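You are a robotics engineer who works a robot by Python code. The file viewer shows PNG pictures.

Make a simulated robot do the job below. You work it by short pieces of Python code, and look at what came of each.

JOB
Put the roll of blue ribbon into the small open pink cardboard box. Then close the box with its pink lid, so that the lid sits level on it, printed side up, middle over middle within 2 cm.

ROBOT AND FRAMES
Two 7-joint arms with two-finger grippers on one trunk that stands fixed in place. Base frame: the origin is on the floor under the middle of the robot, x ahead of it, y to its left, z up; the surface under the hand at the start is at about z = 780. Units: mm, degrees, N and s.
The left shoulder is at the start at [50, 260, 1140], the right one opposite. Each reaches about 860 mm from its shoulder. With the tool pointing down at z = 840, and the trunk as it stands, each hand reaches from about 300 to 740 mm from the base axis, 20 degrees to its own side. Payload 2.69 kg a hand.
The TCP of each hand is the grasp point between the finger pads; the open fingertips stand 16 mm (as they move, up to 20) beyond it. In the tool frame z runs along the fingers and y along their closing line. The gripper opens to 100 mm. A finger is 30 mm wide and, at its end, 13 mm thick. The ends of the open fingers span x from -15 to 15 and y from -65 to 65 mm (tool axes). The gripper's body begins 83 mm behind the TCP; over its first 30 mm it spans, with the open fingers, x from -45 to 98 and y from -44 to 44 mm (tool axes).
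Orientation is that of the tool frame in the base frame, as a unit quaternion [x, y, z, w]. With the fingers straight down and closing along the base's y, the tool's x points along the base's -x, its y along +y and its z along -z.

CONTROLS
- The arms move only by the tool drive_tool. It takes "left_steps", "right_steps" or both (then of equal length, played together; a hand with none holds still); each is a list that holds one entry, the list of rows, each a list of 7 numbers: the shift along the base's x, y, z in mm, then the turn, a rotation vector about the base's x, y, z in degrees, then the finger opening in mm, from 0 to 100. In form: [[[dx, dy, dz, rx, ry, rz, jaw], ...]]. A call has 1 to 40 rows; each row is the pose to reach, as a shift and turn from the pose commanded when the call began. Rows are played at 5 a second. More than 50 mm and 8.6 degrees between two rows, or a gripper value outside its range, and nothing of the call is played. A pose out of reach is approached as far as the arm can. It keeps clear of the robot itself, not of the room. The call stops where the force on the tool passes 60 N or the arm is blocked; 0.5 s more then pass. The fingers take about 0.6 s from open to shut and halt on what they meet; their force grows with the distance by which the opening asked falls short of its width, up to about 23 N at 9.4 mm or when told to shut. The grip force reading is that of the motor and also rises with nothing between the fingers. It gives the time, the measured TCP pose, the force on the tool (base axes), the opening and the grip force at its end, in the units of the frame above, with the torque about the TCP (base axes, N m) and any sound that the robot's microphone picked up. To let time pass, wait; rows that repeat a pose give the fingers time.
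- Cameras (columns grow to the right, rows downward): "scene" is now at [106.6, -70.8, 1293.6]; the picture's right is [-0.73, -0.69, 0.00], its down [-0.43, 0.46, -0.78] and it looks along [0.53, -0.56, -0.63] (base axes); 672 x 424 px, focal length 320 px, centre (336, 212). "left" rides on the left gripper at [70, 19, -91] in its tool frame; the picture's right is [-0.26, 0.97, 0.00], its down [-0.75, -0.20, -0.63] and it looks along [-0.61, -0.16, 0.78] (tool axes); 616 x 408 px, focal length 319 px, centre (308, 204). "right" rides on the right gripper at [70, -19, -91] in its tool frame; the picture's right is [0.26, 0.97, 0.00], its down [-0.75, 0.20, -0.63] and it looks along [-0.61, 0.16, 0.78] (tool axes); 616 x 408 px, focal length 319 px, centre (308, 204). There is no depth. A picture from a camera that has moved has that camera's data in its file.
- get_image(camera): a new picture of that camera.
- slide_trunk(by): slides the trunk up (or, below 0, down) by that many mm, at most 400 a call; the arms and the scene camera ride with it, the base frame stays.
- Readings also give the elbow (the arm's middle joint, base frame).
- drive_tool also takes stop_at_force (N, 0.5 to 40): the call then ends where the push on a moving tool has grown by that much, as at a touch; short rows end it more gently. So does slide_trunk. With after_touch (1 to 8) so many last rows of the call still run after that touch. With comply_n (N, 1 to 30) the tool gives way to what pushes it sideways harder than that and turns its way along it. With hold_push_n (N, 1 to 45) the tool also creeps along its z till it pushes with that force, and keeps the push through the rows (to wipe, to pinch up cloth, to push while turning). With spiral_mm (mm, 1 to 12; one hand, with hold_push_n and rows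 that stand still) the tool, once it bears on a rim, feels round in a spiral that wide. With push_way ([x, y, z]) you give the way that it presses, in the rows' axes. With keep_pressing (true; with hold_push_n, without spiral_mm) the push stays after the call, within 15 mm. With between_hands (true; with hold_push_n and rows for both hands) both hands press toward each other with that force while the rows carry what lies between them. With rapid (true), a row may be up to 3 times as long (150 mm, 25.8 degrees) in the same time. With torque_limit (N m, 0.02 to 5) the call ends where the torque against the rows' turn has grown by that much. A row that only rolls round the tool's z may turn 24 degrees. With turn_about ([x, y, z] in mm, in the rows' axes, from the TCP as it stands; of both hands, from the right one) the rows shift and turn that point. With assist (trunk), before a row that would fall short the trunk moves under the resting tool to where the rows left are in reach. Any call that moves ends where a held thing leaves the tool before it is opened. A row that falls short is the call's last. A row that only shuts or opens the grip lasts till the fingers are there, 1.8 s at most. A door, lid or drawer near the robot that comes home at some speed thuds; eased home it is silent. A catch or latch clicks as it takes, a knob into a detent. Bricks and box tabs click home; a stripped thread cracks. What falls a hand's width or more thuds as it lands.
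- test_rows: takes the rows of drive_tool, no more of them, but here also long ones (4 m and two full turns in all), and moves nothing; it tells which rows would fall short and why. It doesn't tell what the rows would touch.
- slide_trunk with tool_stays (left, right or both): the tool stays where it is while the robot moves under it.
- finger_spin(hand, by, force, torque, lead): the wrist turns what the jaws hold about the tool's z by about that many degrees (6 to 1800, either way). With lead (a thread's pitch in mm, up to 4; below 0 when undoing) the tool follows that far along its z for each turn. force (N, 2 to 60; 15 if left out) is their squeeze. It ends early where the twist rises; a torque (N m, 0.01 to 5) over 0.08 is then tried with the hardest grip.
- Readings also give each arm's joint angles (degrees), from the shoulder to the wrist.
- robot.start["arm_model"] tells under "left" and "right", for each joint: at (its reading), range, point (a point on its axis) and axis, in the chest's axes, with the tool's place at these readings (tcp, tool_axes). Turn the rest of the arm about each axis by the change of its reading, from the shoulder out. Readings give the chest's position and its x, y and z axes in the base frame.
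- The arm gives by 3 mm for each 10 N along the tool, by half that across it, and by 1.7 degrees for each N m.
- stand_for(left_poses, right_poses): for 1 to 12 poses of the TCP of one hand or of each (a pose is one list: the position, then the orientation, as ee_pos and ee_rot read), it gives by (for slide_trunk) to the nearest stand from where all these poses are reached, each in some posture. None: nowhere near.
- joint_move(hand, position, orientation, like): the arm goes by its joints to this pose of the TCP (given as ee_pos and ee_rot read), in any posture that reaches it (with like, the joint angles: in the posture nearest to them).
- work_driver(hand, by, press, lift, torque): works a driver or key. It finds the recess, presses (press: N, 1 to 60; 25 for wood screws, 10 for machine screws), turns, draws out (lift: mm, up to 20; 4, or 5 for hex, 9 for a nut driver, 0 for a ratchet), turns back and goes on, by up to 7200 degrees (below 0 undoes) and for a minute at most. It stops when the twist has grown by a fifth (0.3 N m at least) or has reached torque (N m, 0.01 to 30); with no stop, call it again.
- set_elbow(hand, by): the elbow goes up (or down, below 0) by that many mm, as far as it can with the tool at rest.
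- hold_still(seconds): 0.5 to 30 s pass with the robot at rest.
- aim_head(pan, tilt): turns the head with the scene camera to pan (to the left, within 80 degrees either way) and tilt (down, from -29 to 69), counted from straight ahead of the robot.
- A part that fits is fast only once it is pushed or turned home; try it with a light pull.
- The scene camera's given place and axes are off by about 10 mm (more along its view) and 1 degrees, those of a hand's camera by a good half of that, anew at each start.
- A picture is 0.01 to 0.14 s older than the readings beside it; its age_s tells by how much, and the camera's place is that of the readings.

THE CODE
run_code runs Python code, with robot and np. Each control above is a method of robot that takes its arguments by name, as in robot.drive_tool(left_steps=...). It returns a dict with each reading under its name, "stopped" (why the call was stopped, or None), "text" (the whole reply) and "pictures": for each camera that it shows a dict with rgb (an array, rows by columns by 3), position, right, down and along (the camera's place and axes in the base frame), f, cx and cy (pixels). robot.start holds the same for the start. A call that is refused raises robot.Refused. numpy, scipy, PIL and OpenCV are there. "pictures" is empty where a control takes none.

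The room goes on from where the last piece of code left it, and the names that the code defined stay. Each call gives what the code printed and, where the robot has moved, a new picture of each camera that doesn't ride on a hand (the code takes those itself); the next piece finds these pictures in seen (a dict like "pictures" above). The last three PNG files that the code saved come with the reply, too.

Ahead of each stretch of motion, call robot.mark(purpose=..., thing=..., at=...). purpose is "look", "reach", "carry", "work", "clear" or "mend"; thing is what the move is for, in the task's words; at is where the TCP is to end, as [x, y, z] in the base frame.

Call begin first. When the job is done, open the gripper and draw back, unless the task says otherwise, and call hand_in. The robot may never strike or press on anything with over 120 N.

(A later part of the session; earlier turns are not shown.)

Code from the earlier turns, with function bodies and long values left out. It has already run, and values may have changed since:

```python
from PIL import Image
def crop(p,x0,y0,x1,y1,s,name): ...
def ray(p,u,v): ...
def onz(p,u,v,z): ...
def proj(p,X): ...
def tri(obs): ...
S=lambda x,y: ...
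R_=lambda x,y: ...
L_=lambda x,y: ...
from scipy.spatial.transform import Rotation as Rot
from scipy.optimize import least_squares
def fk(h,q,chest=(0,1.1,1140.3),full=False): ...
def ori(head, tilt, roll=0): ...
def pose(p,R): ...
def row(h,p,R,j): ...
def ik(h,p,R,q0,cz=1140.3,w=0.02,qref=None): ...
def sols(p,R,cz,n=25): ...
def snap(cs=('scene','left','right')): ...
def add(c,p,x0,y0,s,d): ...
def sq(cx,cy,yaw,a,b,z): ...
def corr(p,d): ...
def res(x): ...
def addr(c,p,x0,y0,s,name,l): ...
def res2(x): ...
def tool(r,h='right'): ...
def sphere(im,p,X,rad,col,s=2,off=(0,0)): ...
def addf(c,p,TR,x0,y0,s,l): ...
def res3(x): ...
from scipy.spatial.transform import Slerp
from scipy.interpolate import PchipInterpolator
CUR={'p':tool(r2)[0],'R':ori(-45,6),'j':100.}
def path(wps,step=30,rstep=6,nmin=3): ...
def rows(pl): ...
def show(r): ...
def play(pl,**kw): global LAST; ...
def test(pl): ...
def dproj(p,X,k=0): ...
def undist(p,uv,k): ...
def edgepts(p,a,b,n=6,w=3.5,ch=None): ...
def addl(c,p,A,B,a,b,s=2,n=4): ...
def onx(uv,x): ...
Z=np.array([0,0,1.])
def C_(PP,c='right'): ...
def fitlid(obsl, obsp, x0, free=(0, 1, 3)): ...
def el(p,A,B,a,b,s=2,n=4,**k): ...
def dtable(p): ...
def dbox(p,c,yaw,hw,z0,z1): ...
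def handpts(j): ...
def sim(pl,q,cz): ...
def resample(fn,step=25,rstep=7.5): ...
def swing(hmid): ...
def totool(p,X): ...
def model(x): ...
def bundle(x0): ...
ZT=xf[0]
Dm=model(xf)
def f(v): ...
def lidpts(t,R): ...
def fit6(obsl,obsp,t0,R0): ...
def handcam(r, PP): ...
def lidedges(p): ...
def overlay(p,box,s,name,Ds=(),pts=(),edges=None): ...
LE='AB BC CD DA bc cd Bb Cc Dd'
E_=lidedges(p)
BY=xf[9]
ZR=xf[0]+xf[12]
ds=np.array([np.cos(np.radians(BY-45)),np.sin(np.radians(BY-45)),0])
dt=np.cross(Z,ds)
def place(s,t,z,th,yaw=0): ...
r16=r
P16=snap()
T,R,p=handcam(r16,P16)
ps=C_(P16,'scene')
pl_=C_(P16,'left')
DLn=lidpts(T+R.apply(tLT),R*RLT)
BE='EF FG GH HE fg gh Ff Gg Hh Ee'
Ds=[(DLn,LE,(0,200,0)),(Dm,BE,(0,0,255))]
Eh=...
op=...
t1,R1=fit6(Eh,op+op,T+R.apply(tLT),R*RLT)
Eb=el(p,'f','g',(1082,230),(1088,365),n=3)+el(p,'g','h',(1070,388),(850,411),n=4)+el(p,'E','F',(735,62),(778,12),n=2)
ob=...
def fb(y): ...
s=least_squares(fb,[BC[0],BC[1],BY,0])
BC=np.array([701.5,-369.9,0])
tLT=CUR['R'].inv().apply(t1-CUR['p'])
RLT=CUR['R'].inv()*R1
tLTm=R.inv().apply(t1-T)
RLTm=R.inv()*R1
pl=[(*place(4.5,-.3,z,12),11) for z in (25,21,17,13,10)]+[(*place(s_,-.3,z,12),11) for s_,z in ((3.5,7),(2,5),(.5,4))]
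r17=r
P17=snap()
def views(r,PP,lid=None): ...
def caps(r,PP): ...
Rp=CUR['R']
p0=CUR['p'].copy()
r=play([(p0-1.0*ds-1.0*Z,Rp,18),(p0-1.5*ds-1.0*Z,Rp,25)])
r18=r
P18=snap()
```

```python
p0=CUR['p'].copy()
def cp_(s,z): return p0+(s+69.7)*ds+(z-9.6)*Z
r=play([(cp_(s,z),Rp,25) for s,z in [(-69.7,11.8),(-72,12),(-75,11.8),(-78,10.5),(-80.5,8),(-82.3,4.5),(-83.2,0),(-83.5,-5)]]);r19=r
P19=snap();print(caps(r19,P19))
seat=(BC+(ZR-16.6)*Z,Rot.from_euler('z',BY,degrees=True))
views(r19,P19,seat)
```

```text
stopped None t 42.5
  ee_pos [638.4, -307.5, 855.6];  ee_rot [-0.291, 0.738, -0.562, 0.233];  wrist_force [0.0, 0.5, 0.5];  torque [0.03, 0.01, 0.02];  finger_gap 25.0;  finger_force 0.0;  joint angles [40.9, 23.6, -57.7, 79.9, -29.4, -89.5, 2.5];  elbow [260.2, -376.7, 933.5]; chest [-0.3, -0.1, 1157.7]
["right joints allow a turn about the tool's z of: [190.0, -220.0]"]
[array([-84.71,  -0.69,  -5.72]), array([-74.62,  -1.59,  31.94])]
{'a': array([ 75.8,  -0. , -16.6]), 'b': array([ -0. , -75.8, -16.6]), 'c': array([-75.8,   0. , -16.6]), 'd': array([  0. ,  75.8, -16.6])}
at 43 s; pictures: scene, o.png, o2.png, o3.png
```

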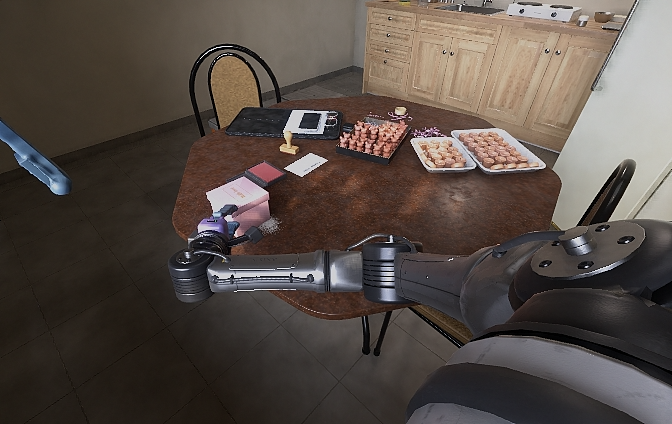

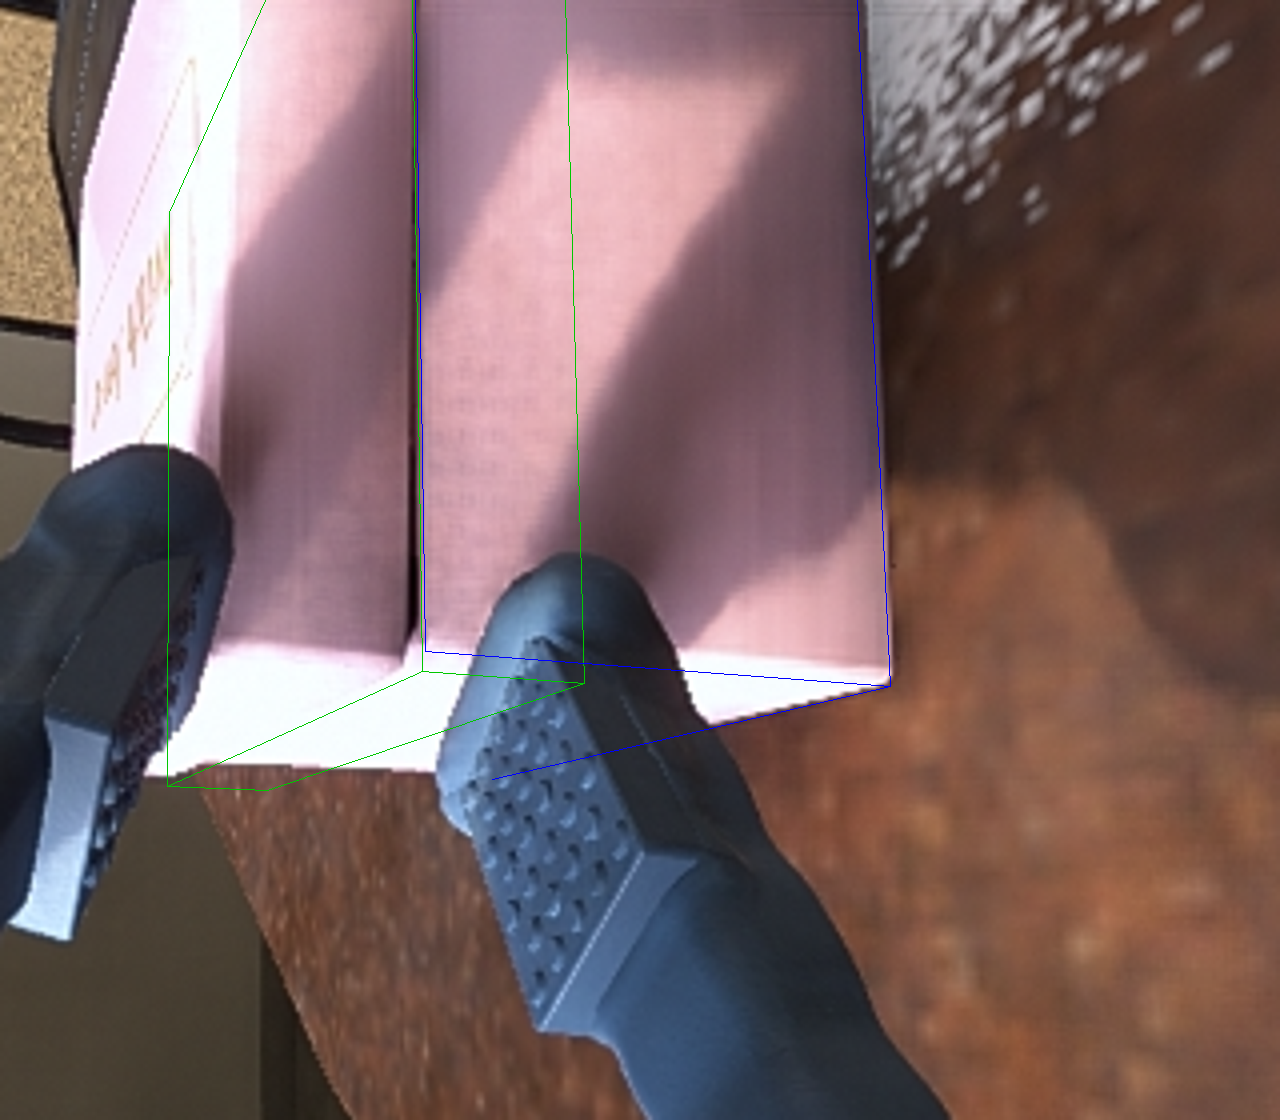

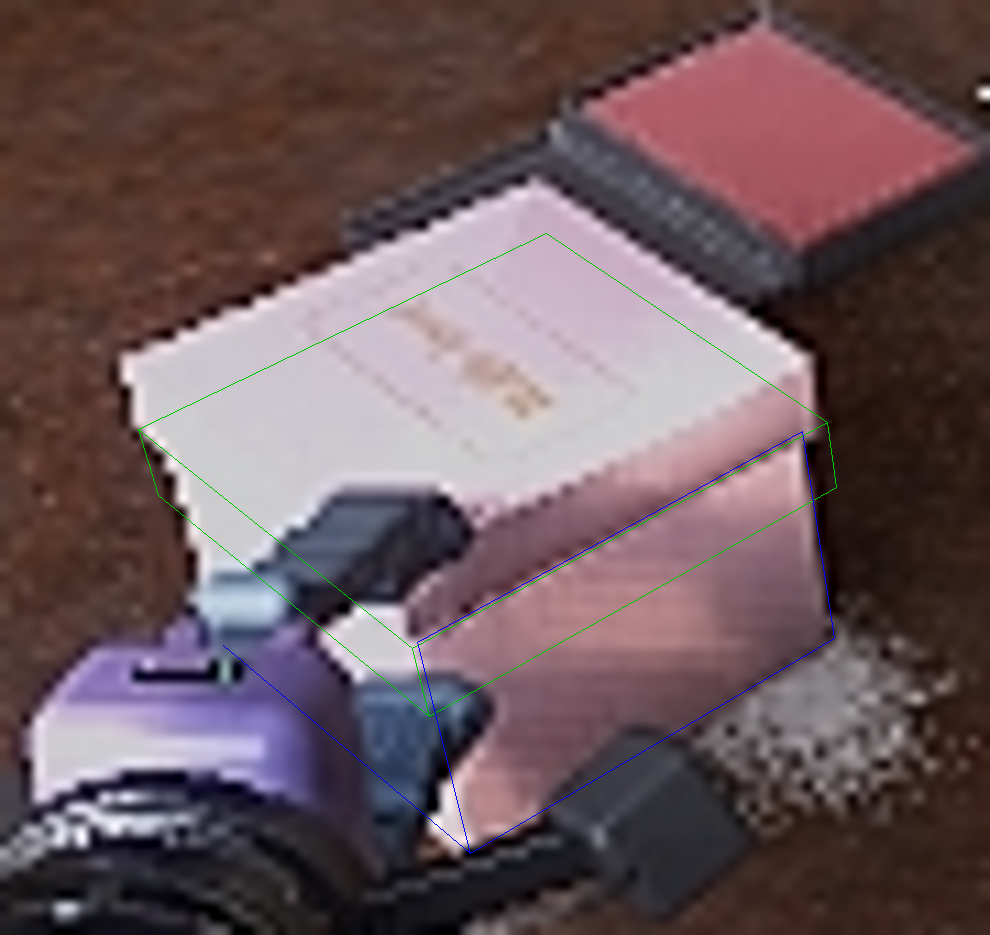

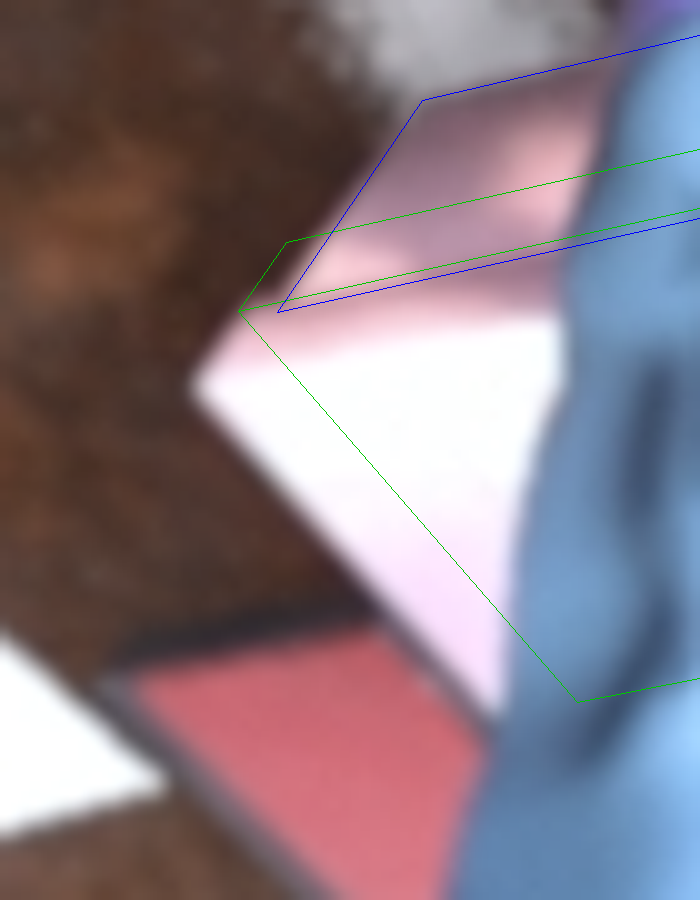

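```python
T,R,p=handcam(r19,P19);ps=C_(P19,'scene');pl_=C_(P19,'left')
def el4(p,A,B,a,b,n=3,**k): return el(p,A,B,np.array(a)/4+[230,0],np.array(b)/4+[230,0],s=1,n=n,**k)
Eh=el4(p,'A','D',(82,210),(73,440))+el4(p,'A','B',(92,150),(125,20))+[(p,'b','c',np.array([230+x/4,y/4])) for x,y in[(406,610),(408,480),(412,280)]]+el4(p,'B','C',(236,100),(226,330),n=2)+el4(p,'C','c',(250,643),(370,655),n=2)+[(p,'D','d',np.array([230+165/4,777/4]))]
op=[(ps,k,np.array([195+x/11,160+y/11])) for k,(x,y) in {'A':(537,172),'B':(814,358),'b':(821,436),'D':(117,358),'d':(134,428)}.items()]+[(pl_,'B',np.array([95+184/10,190+385/10]))]
t2,R2=fit6(Eh,op+op,BC+ZR*Z,Rot.from_euler('z',BY,degrees=True))
D=lidpts(t2,R2);print({k:np.array([(D[k]-BC)@ds,(D[k]-BC)@dt,D[k][2]-ZR]).round(1) for k in 'abcd'})
print({k:(D[k]-BC)[:2].round(1) for k in 'abcd'})
crop(P19['right'],250,110,370,210,10,'o.png');crop(P18['right'],260,120,380,220,10,'o2.png');crop(P19['scene'],195,165,285,245,12,'o3.png')
```

```text
lid [ 701.76 -370.97  841.78] yaw,pitch,roll [0.37 0.72 1.56] rms 0.5686141539534361 sd [1.05 0.47 0.37 0.39 0.31 0.31]
{'a': array([76.7, -0.5, -0.5]), 'b': array([  1. , -76.4,   0.9]), 'c': array([-74.8,  -0.7,   3.8]), 'd': array([ 0.8, 75.2,  2.4])}
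{'a': array([ 54.2, -54.3]), 'b': array([-53., -55.]), 'c': array([-53.7,  52.2]), 'd': array([53.5, 52.9])}
at 43 s; pictures: o.png, o2.png, o3.png
```

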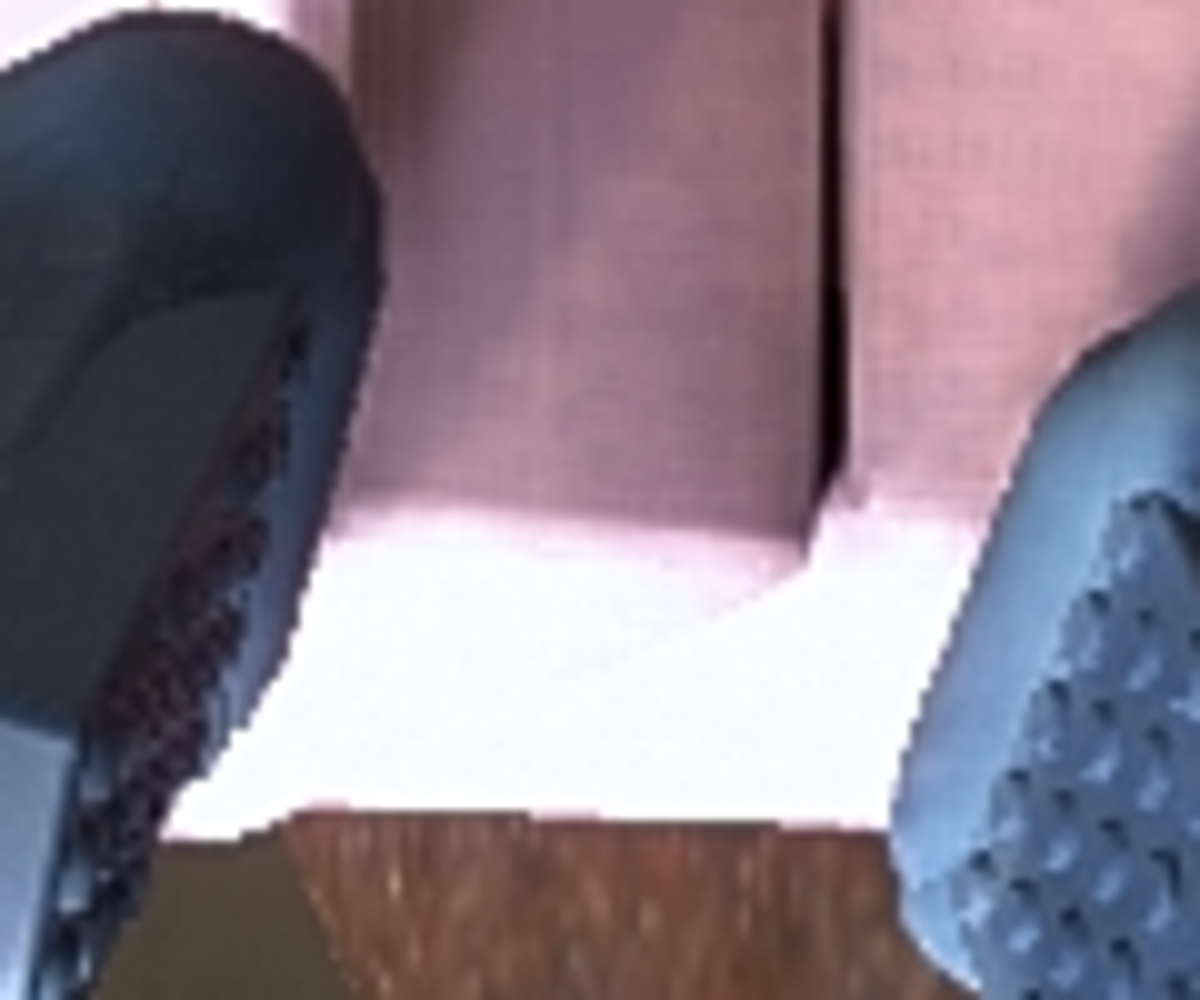

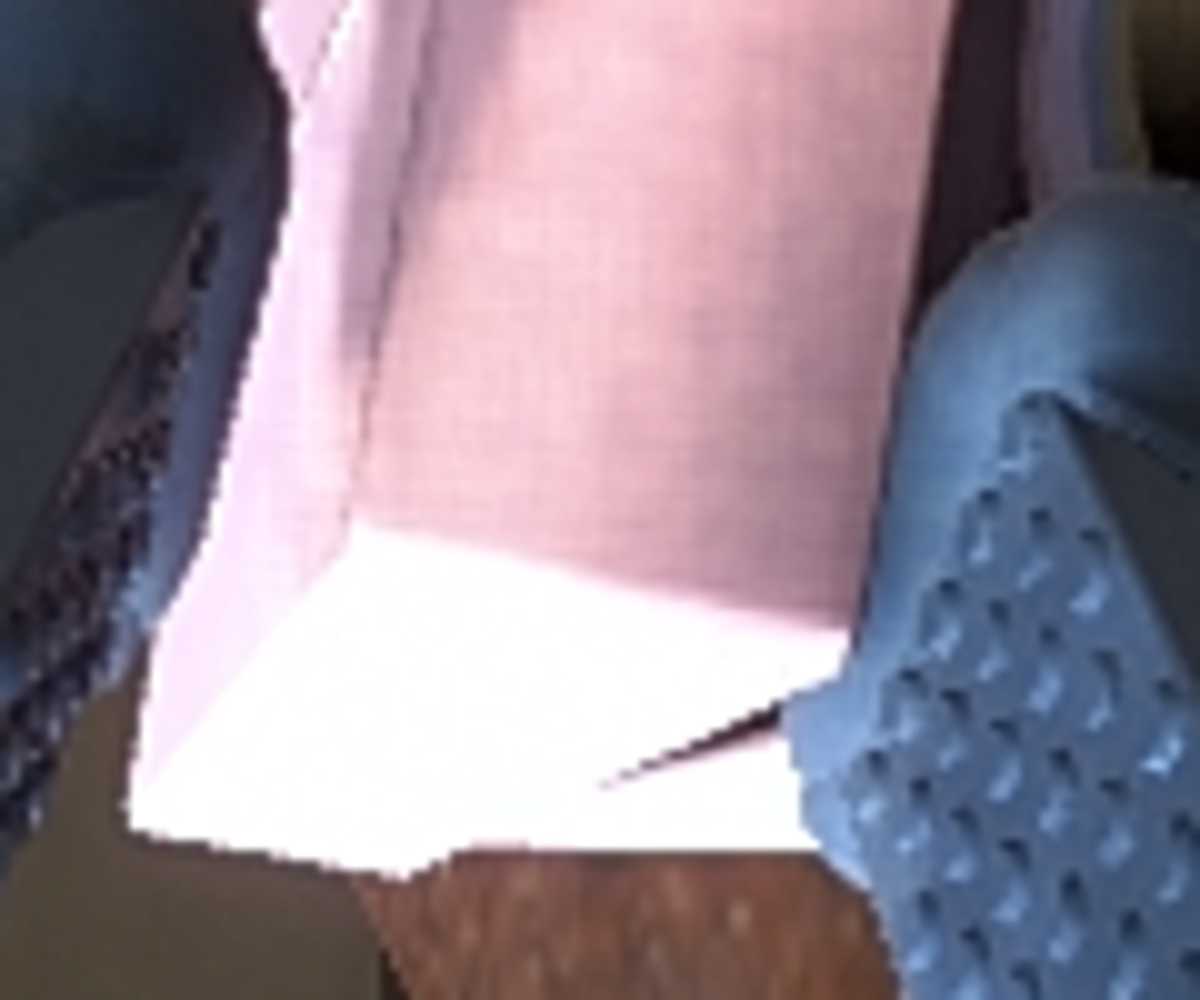

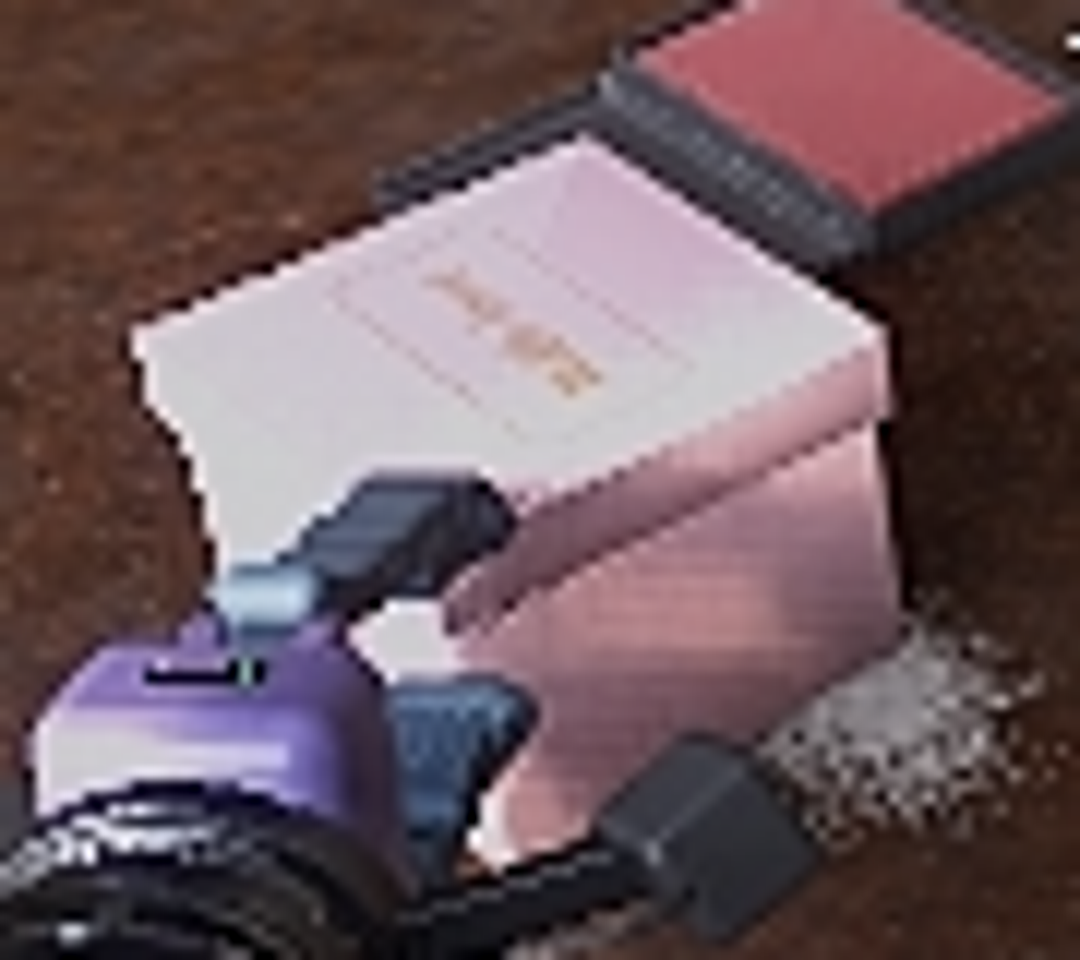

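```python
Rq=ori(BY+45,20,0)
def presspose(s,t,z): return BC+s*ds+t*dt+(ZR+z)*Z-Rq.apply([9.5,0,11])
p0=CUR['p'].copy();sl3=Slerp([0,1],Rot.concatenate([Rp,Rq]))
pos=PchipInterpolator([0,.04,.13,.35,.65,1],[p0,p0+3*Z-1.5*ds,p0+14*Z-13*ds,p0+56*Z-10*ds,presspose(-35,0,72),presspose(0,0,46)])
rot=PchipInterpolator([0,.1,.35,.65,.9,1],[0,0,.2,.7,.98,1]);jw=PchipInterpolator([0,.45,.9,1],[25,25,70,70])
pl=resample(lambda a:(pos(a),sl3(float(np.clip(rot(a),0,1))),float(jw(a))),step=14,rstep=7)
test(pl+[(presspose(0,0,10),Rq,70)])
for p_,R_,j in pl:
    H=p_+R_.apply([(x,y*(j/2+7),10) for x in(-9,0,9) for y in(-1,1)]);print(p_.round(),round(j),round(min(dbox(h,BC,BY,54.5,841,864) for h in H)-8,1))
sim(pl[::3]+pl[-1:],np.array(r19['right_joint angles']),1158)
```

```text
every row is in reach
[ 636. -307.  860.] 25 1.4
[ 630. -301.  866.] 25 9.4
[ 629. -300.  879.] 25 11.3
[ 630. -301.  892.] 25 13.1
[ 631. -302.  906.] 25 20.7
[ 633. -304.  913.] 25 26.2
[ 640. -310.  917.] 25 26.4
[ 650. -317.  920.] 26 26.9
[ 659. -324.  923.] 29 28.4
[ 669. -332.  925.] 34 30.1
[ 678. -339.  926.] 41 31.3
[ 684. -345.  925.] 50 31.8
[ 690. -350.  923.] 58 32.0
[ 696. -356.  919.] 66 31.0
[ 702. -362.  910.] 70 24.7
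[ 705. -365.  903.] 70 18.3
[ 705. -366.  900.] 70 15.2
[ 636. -307.  860.] [ 41.  24. -58.  81. -29. -90.   2.] 0.0 hand-table 48 lid 35 arm axis 145
[ 630. -301.  892.] [ 42.  26. -54.  89. -22. -93.  -4.] 0.0 hand-table 79 lid 70 arm axis 162
[ 640. -310.  917.] [ 45.  28. -42.  92.  -1. -93. -13.] 0.0 hand-table 102 lid 93 arm axis 176
[ 669. -332.  925.] [ 50.  27. -31.  81.  20. -90. -25.] 0.0 hand-table 108 lid 107 arm axis 197
[ 690. -350.  923.] [ 57.  24. -22.  62.  36. -91. -38.] 0.0 hand-table 111 lid 113 arm axis 230
[ 705. -365.  903.] [ 66.  21. -19.  38.  42. -89. -50.] 0.0 hand-table 99 lid 107 arm axis 269
[ 705. -366.  900.] [ 66.  21. -19.  37.  42. -88. -50.] 0.0 hand-table 96 lid 105 arm axis 270
at 43 s; pictures: scene
```

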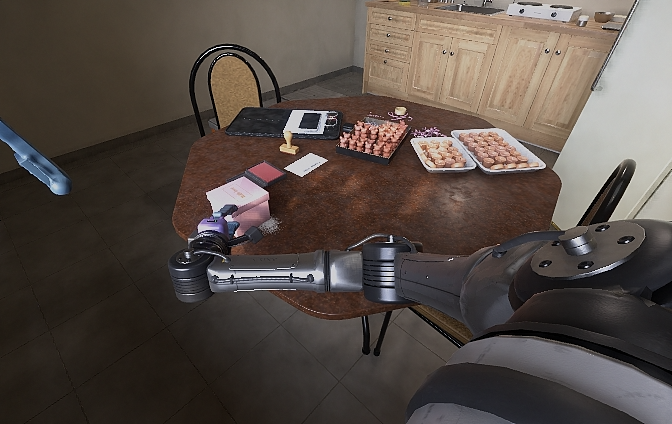

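```python
robot.mark(purpose='reach',thing='pink lid',at=list(presspose(0,0,29)))
r=play(pl);r20=r
P20=snap()
Image.fromarray(P20['right']['rgb']).resize((1232,816),Image.BICUBIC).save('right.png')
Ds=[(lidpts(t2,R2),LE,(0,200,0)),(Dm,'FG fg gh Ff Gg Hh',(0,0,255))]
overlay(C_(P20,'scene'),(195,160,285,245),11,'o2.png',Ds);overlay(C_(P20,'left'),(95,180,185,280),10,'o3.png',Ds)
```

```text
stopped None t 46.2
  ee_pos [704.6, -366.6, 899.7];  ee_rot [-0.377, 0.909, 0.069, 0.162];  wrist_force [0.3, -0.2, -1.0];  torque [-0.04, 0.01, -0.02];  finger_gap 69.9;  finger_force 0.1;  joint angles [65.6, 22.0, -20.5, 38.0, 43.8, -87.9, -49.3];  elbow [338.8, -375.0, 1048.5]; chest [-0.4, -0.2, 1158.0]
["right joints allow a turn about the tool's z of: [230.0, -120.0]"]
at 46 s; pictures: scene, right.png, o2.png, o3.png
```

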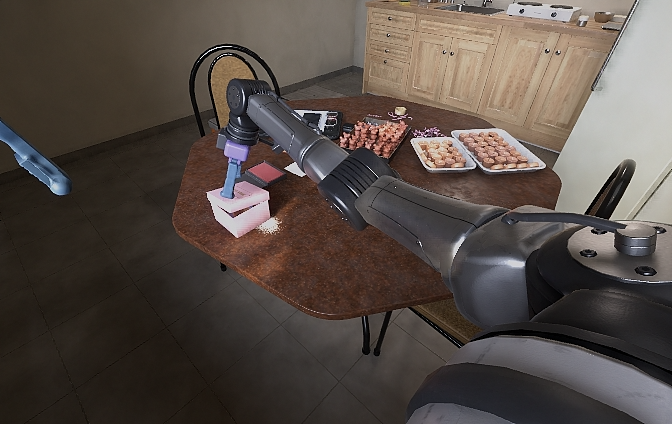

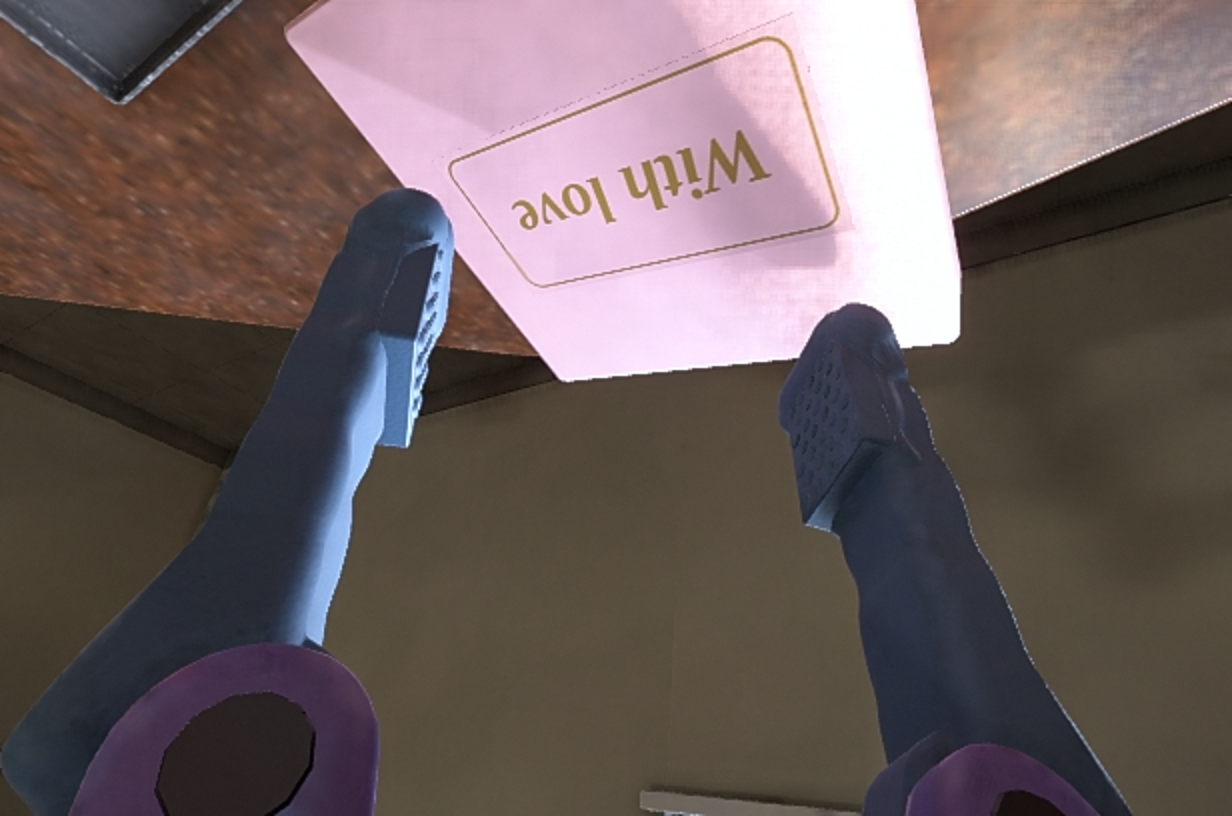

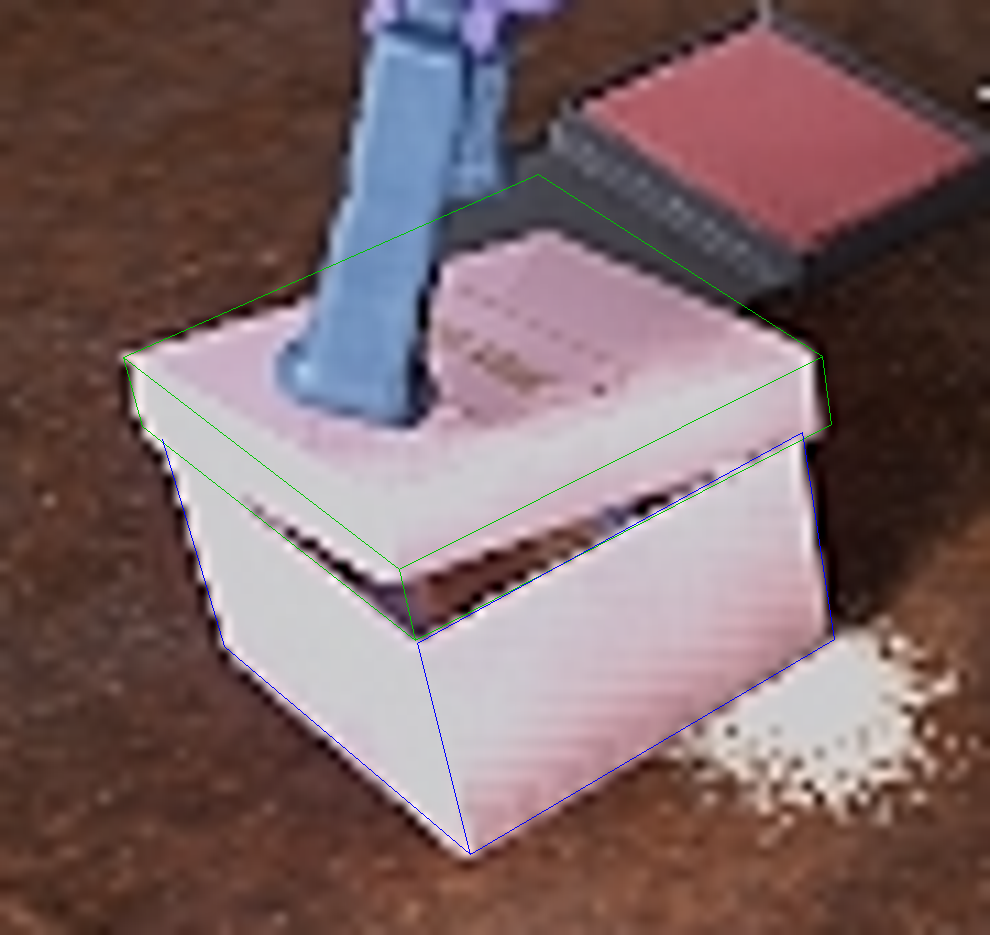

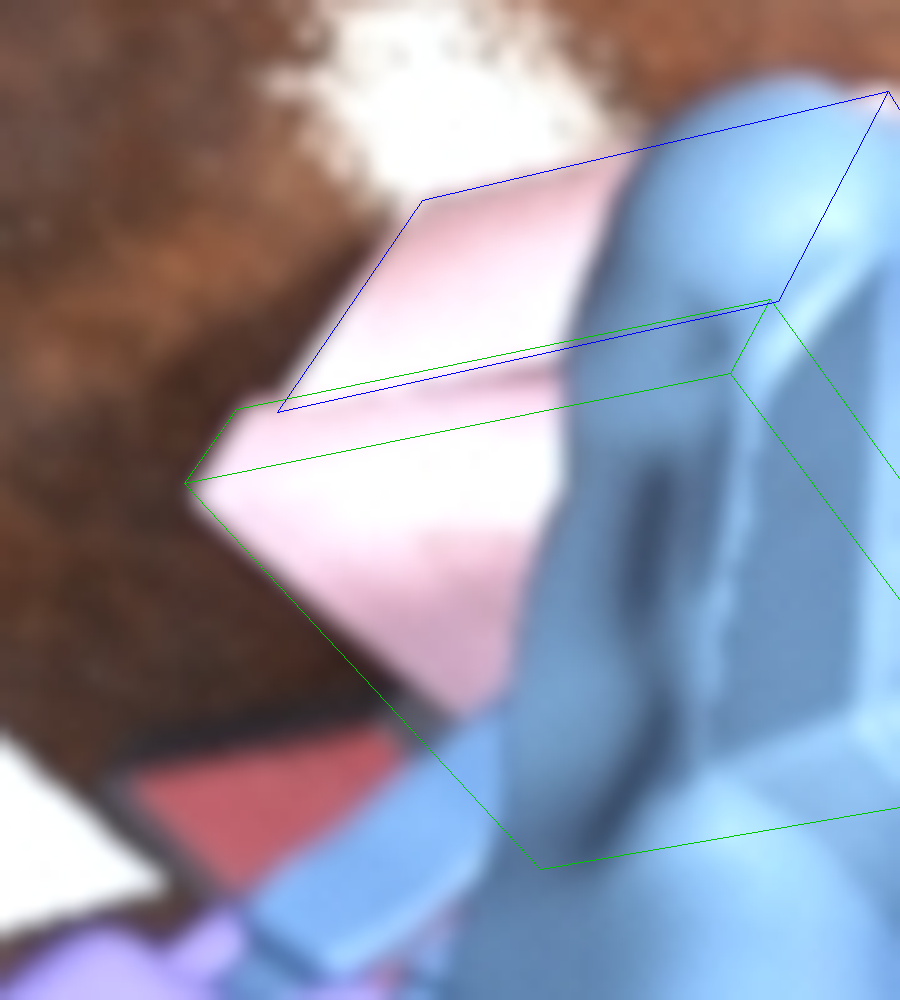

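```python
def lidfrom(r,PP,ed,sc,t0,R0):
    T,R,p=handcam(r,PP);ps=C_(PP,'scene');E=[]
    for n,a,b in ed: E+=el(p,n[0],n[1],a,b,n=3)
    op=[(ps,k,np.array([195+x/11,160+y/11])) for k,(x,y) in sc.items()]
    t,RR=fit6(E,op+op,t0,R0);D=lidpts(t,RR)
    print({k:np.array([(D[k]-BC)@ds,(D[k]-BC)@dt,D[k][2]-ZR]).round(1) for k in 'abcd'});return t,RR
t3,R3=lidfrom(r20,P20,[('AD',(300,60),(390,172)),('AD',(465,262),(550,368)),('CD',(580,380),(780,360)),('CD',(910,347),(945,344)),('BC',(918,15),(955,235)),('ab',(295,22),(315,5))],{'A':(547,227),'B':(814,355),'D':(121,355),'d':(137,428),'b':(821,436),'c':(399,590)},t2,R2)
robot.mark(purpose='work',thing='pink lid',at=list(presspose(-2,0,13)))
r=play([(presspose(s,0,z),Rq,70) for s,z in [(5,44.5),(8,41.5),(7,38.5),(4.5,36),(2.5,34),(1,33)]],stop_at_force=4);r21=r
P21=snap()
def views2(PP):
    Image.fromarray(PP['right']['rgb']).resize((1232,816),Image.BICUBIC).save('right.png')
    Ds=[(Dm,'fg gh Ff Gg Hh',(0,0,255))]
    overlay(C_(PP,'scene'),(195,160,285,245),11,'o2.png',Ds);overlay(C_(PP,'left'),(95,180,185,280),8,'o3.png',Ds)
views2(P21)
```

```text
lid [ 699.32 -368.44  842.08] yaw,pitch,roll [-0.22  8.5   8.75] rms 0.540367717982501 sd [0.21 0.45 0.32 0.52 0.34 0.37]
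{'a': array([ 71.5,  -2. , -14. ]), 'b': array([ -4.1, -76.3,   1.8]), 'c': array([-76.7,   1. ,  17.9]), 'd': array([-1. , 75.3,  2.1])}
stopped None t 47.7
  ee_pos [705.6, -366.4, 887.2];  ee_rot [-0.376, 0.91, 0.066, 0.162];  wrist_force [-0.5, -0.9, -0.4];  torque [0.02, -0.01, 0.01];  finger_gap 69.9;  finger_force 0.0;  joint angles [65.4, 21.4, -20.6, 36.1, 43.4, -86.1, -50.1];  elbow [338.3, -374.0, 1047.9]; chest [-0.4, -0.2, 1158.0]
["right joints allow a turn about the tool's z of: [230.0, -120.0]"]
at 48 s; pictures: scene, right.png, o2.png, o3.png
```

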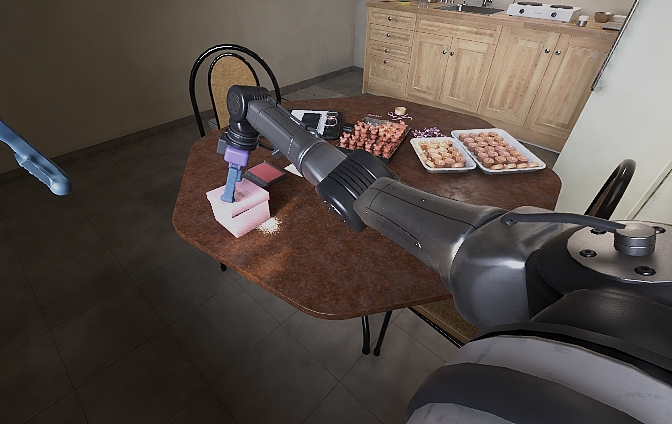

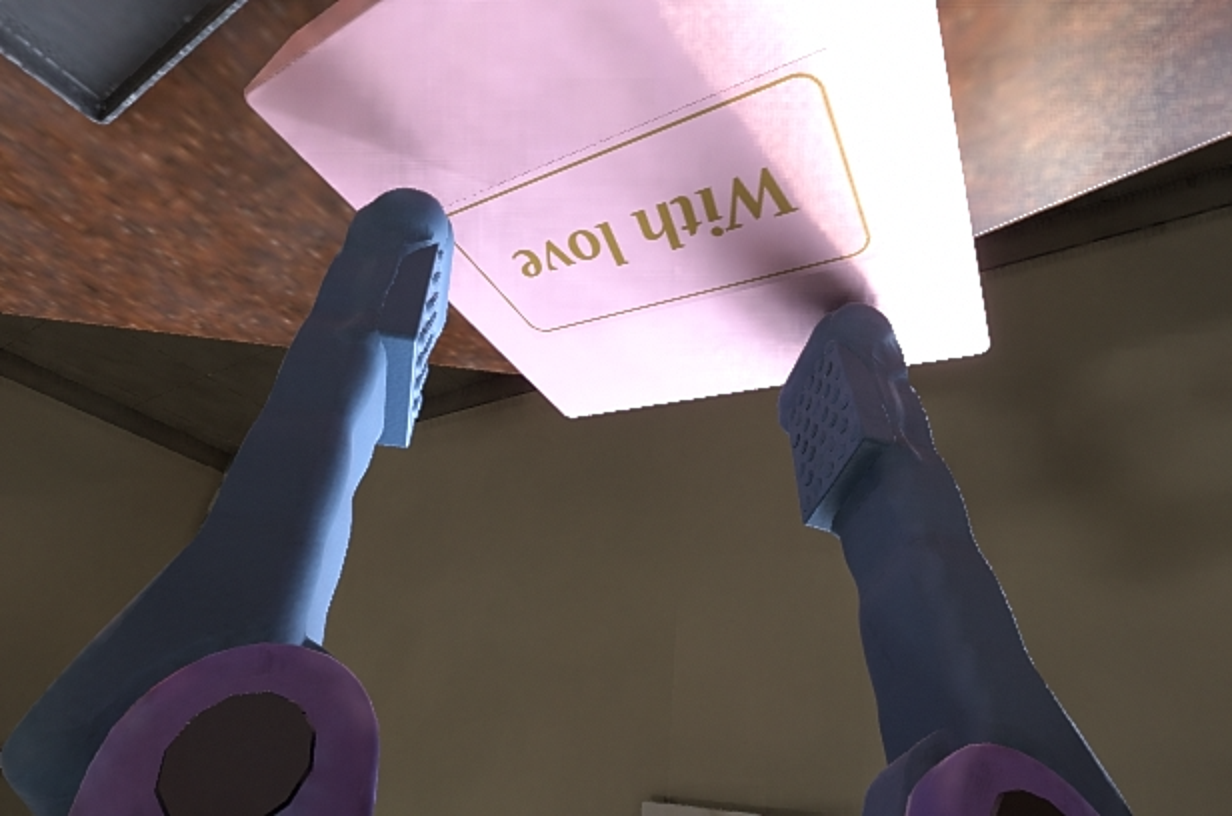

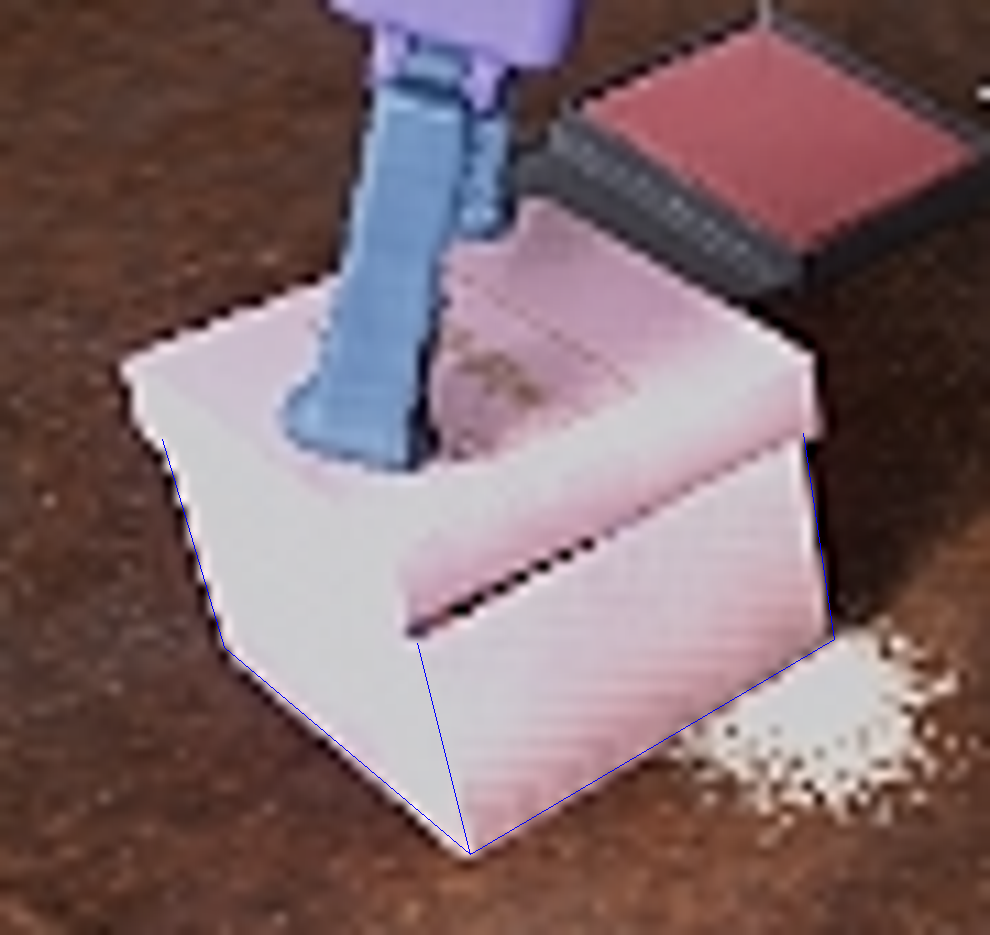

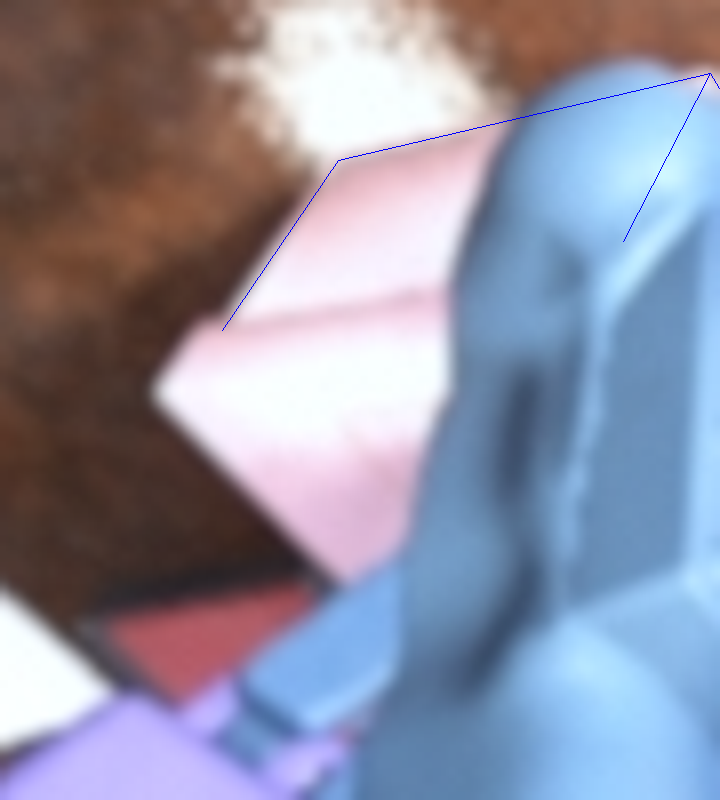

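```python
t4,R4=lidfrom(r21,P21,[('AD',(260,113),(345,200)),('AD',(465,318),(555,405)),('CD',(590,415),(770,386)),('CD',(925,363),(975,355)),('BC',(939,15),(987,330)),('ab',(300,30),(330,7))],{'B':(814,357),'D':(117,362),'d':(137,428),'b':(821,436)},t3,R3)
th=np.arccos(R4.as_matrix()[2,2]);zl=33-45*np.sin(th);print(np.degrees(th),zl)
r=play([(presspose(s,0,z),Rq,70) for s,z in [(-.5,(33+zl)/2+.7),(-2,zl+1.5),(-3,zl+.7),(-4,zl+.1),(-4.8,zl-.4),(-5.5,zl-.9),(-6,zl-1.5),(-6,zl-2.2)]],stop_at_force=12);r22=r
P22=snap();views2(P22)
```

```text
lid [ 700.81 -370.1   840.48] yaw,pitch,roll [-0.74  3.66  3.72] rms 0.42980396725610026 sd [0.2  0.38 0.28 0.49 0.32 0.39]
{'a': array([75.1, -2.1, -6.5]), 'b': array([ -1.9, -76.4,   0.3]), 'c': array([-75.8,   0.9,   7.3]), 'd': array([ 1.1, 75.2,  0.4])}
5.219101872902828 28.90659328676273
stopped None t 49.6
  ee_pos [701.6, -361.5, 882.9];  ee_rot [-0.377, 0.909, 0.068, 0.163];  wrist_force [0.6, 0.2, 2.2];  torque [0.02, -0.03, -0.01];  finger_gap 69.9;  finger_force 0.2;  joint angles [63.2, 21.8, -20.3, 39.6, 43.7, -86.7, -48.7];  elbow [333.0, -375.5, 1034.6]; chest [-0.6, -0.0, 1158.1]
["right joints allow a turn about the tool's z of: [230.0, -120.0]"]
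at 50 s; pictures: scene, right.png, o2.png, o3.png
```

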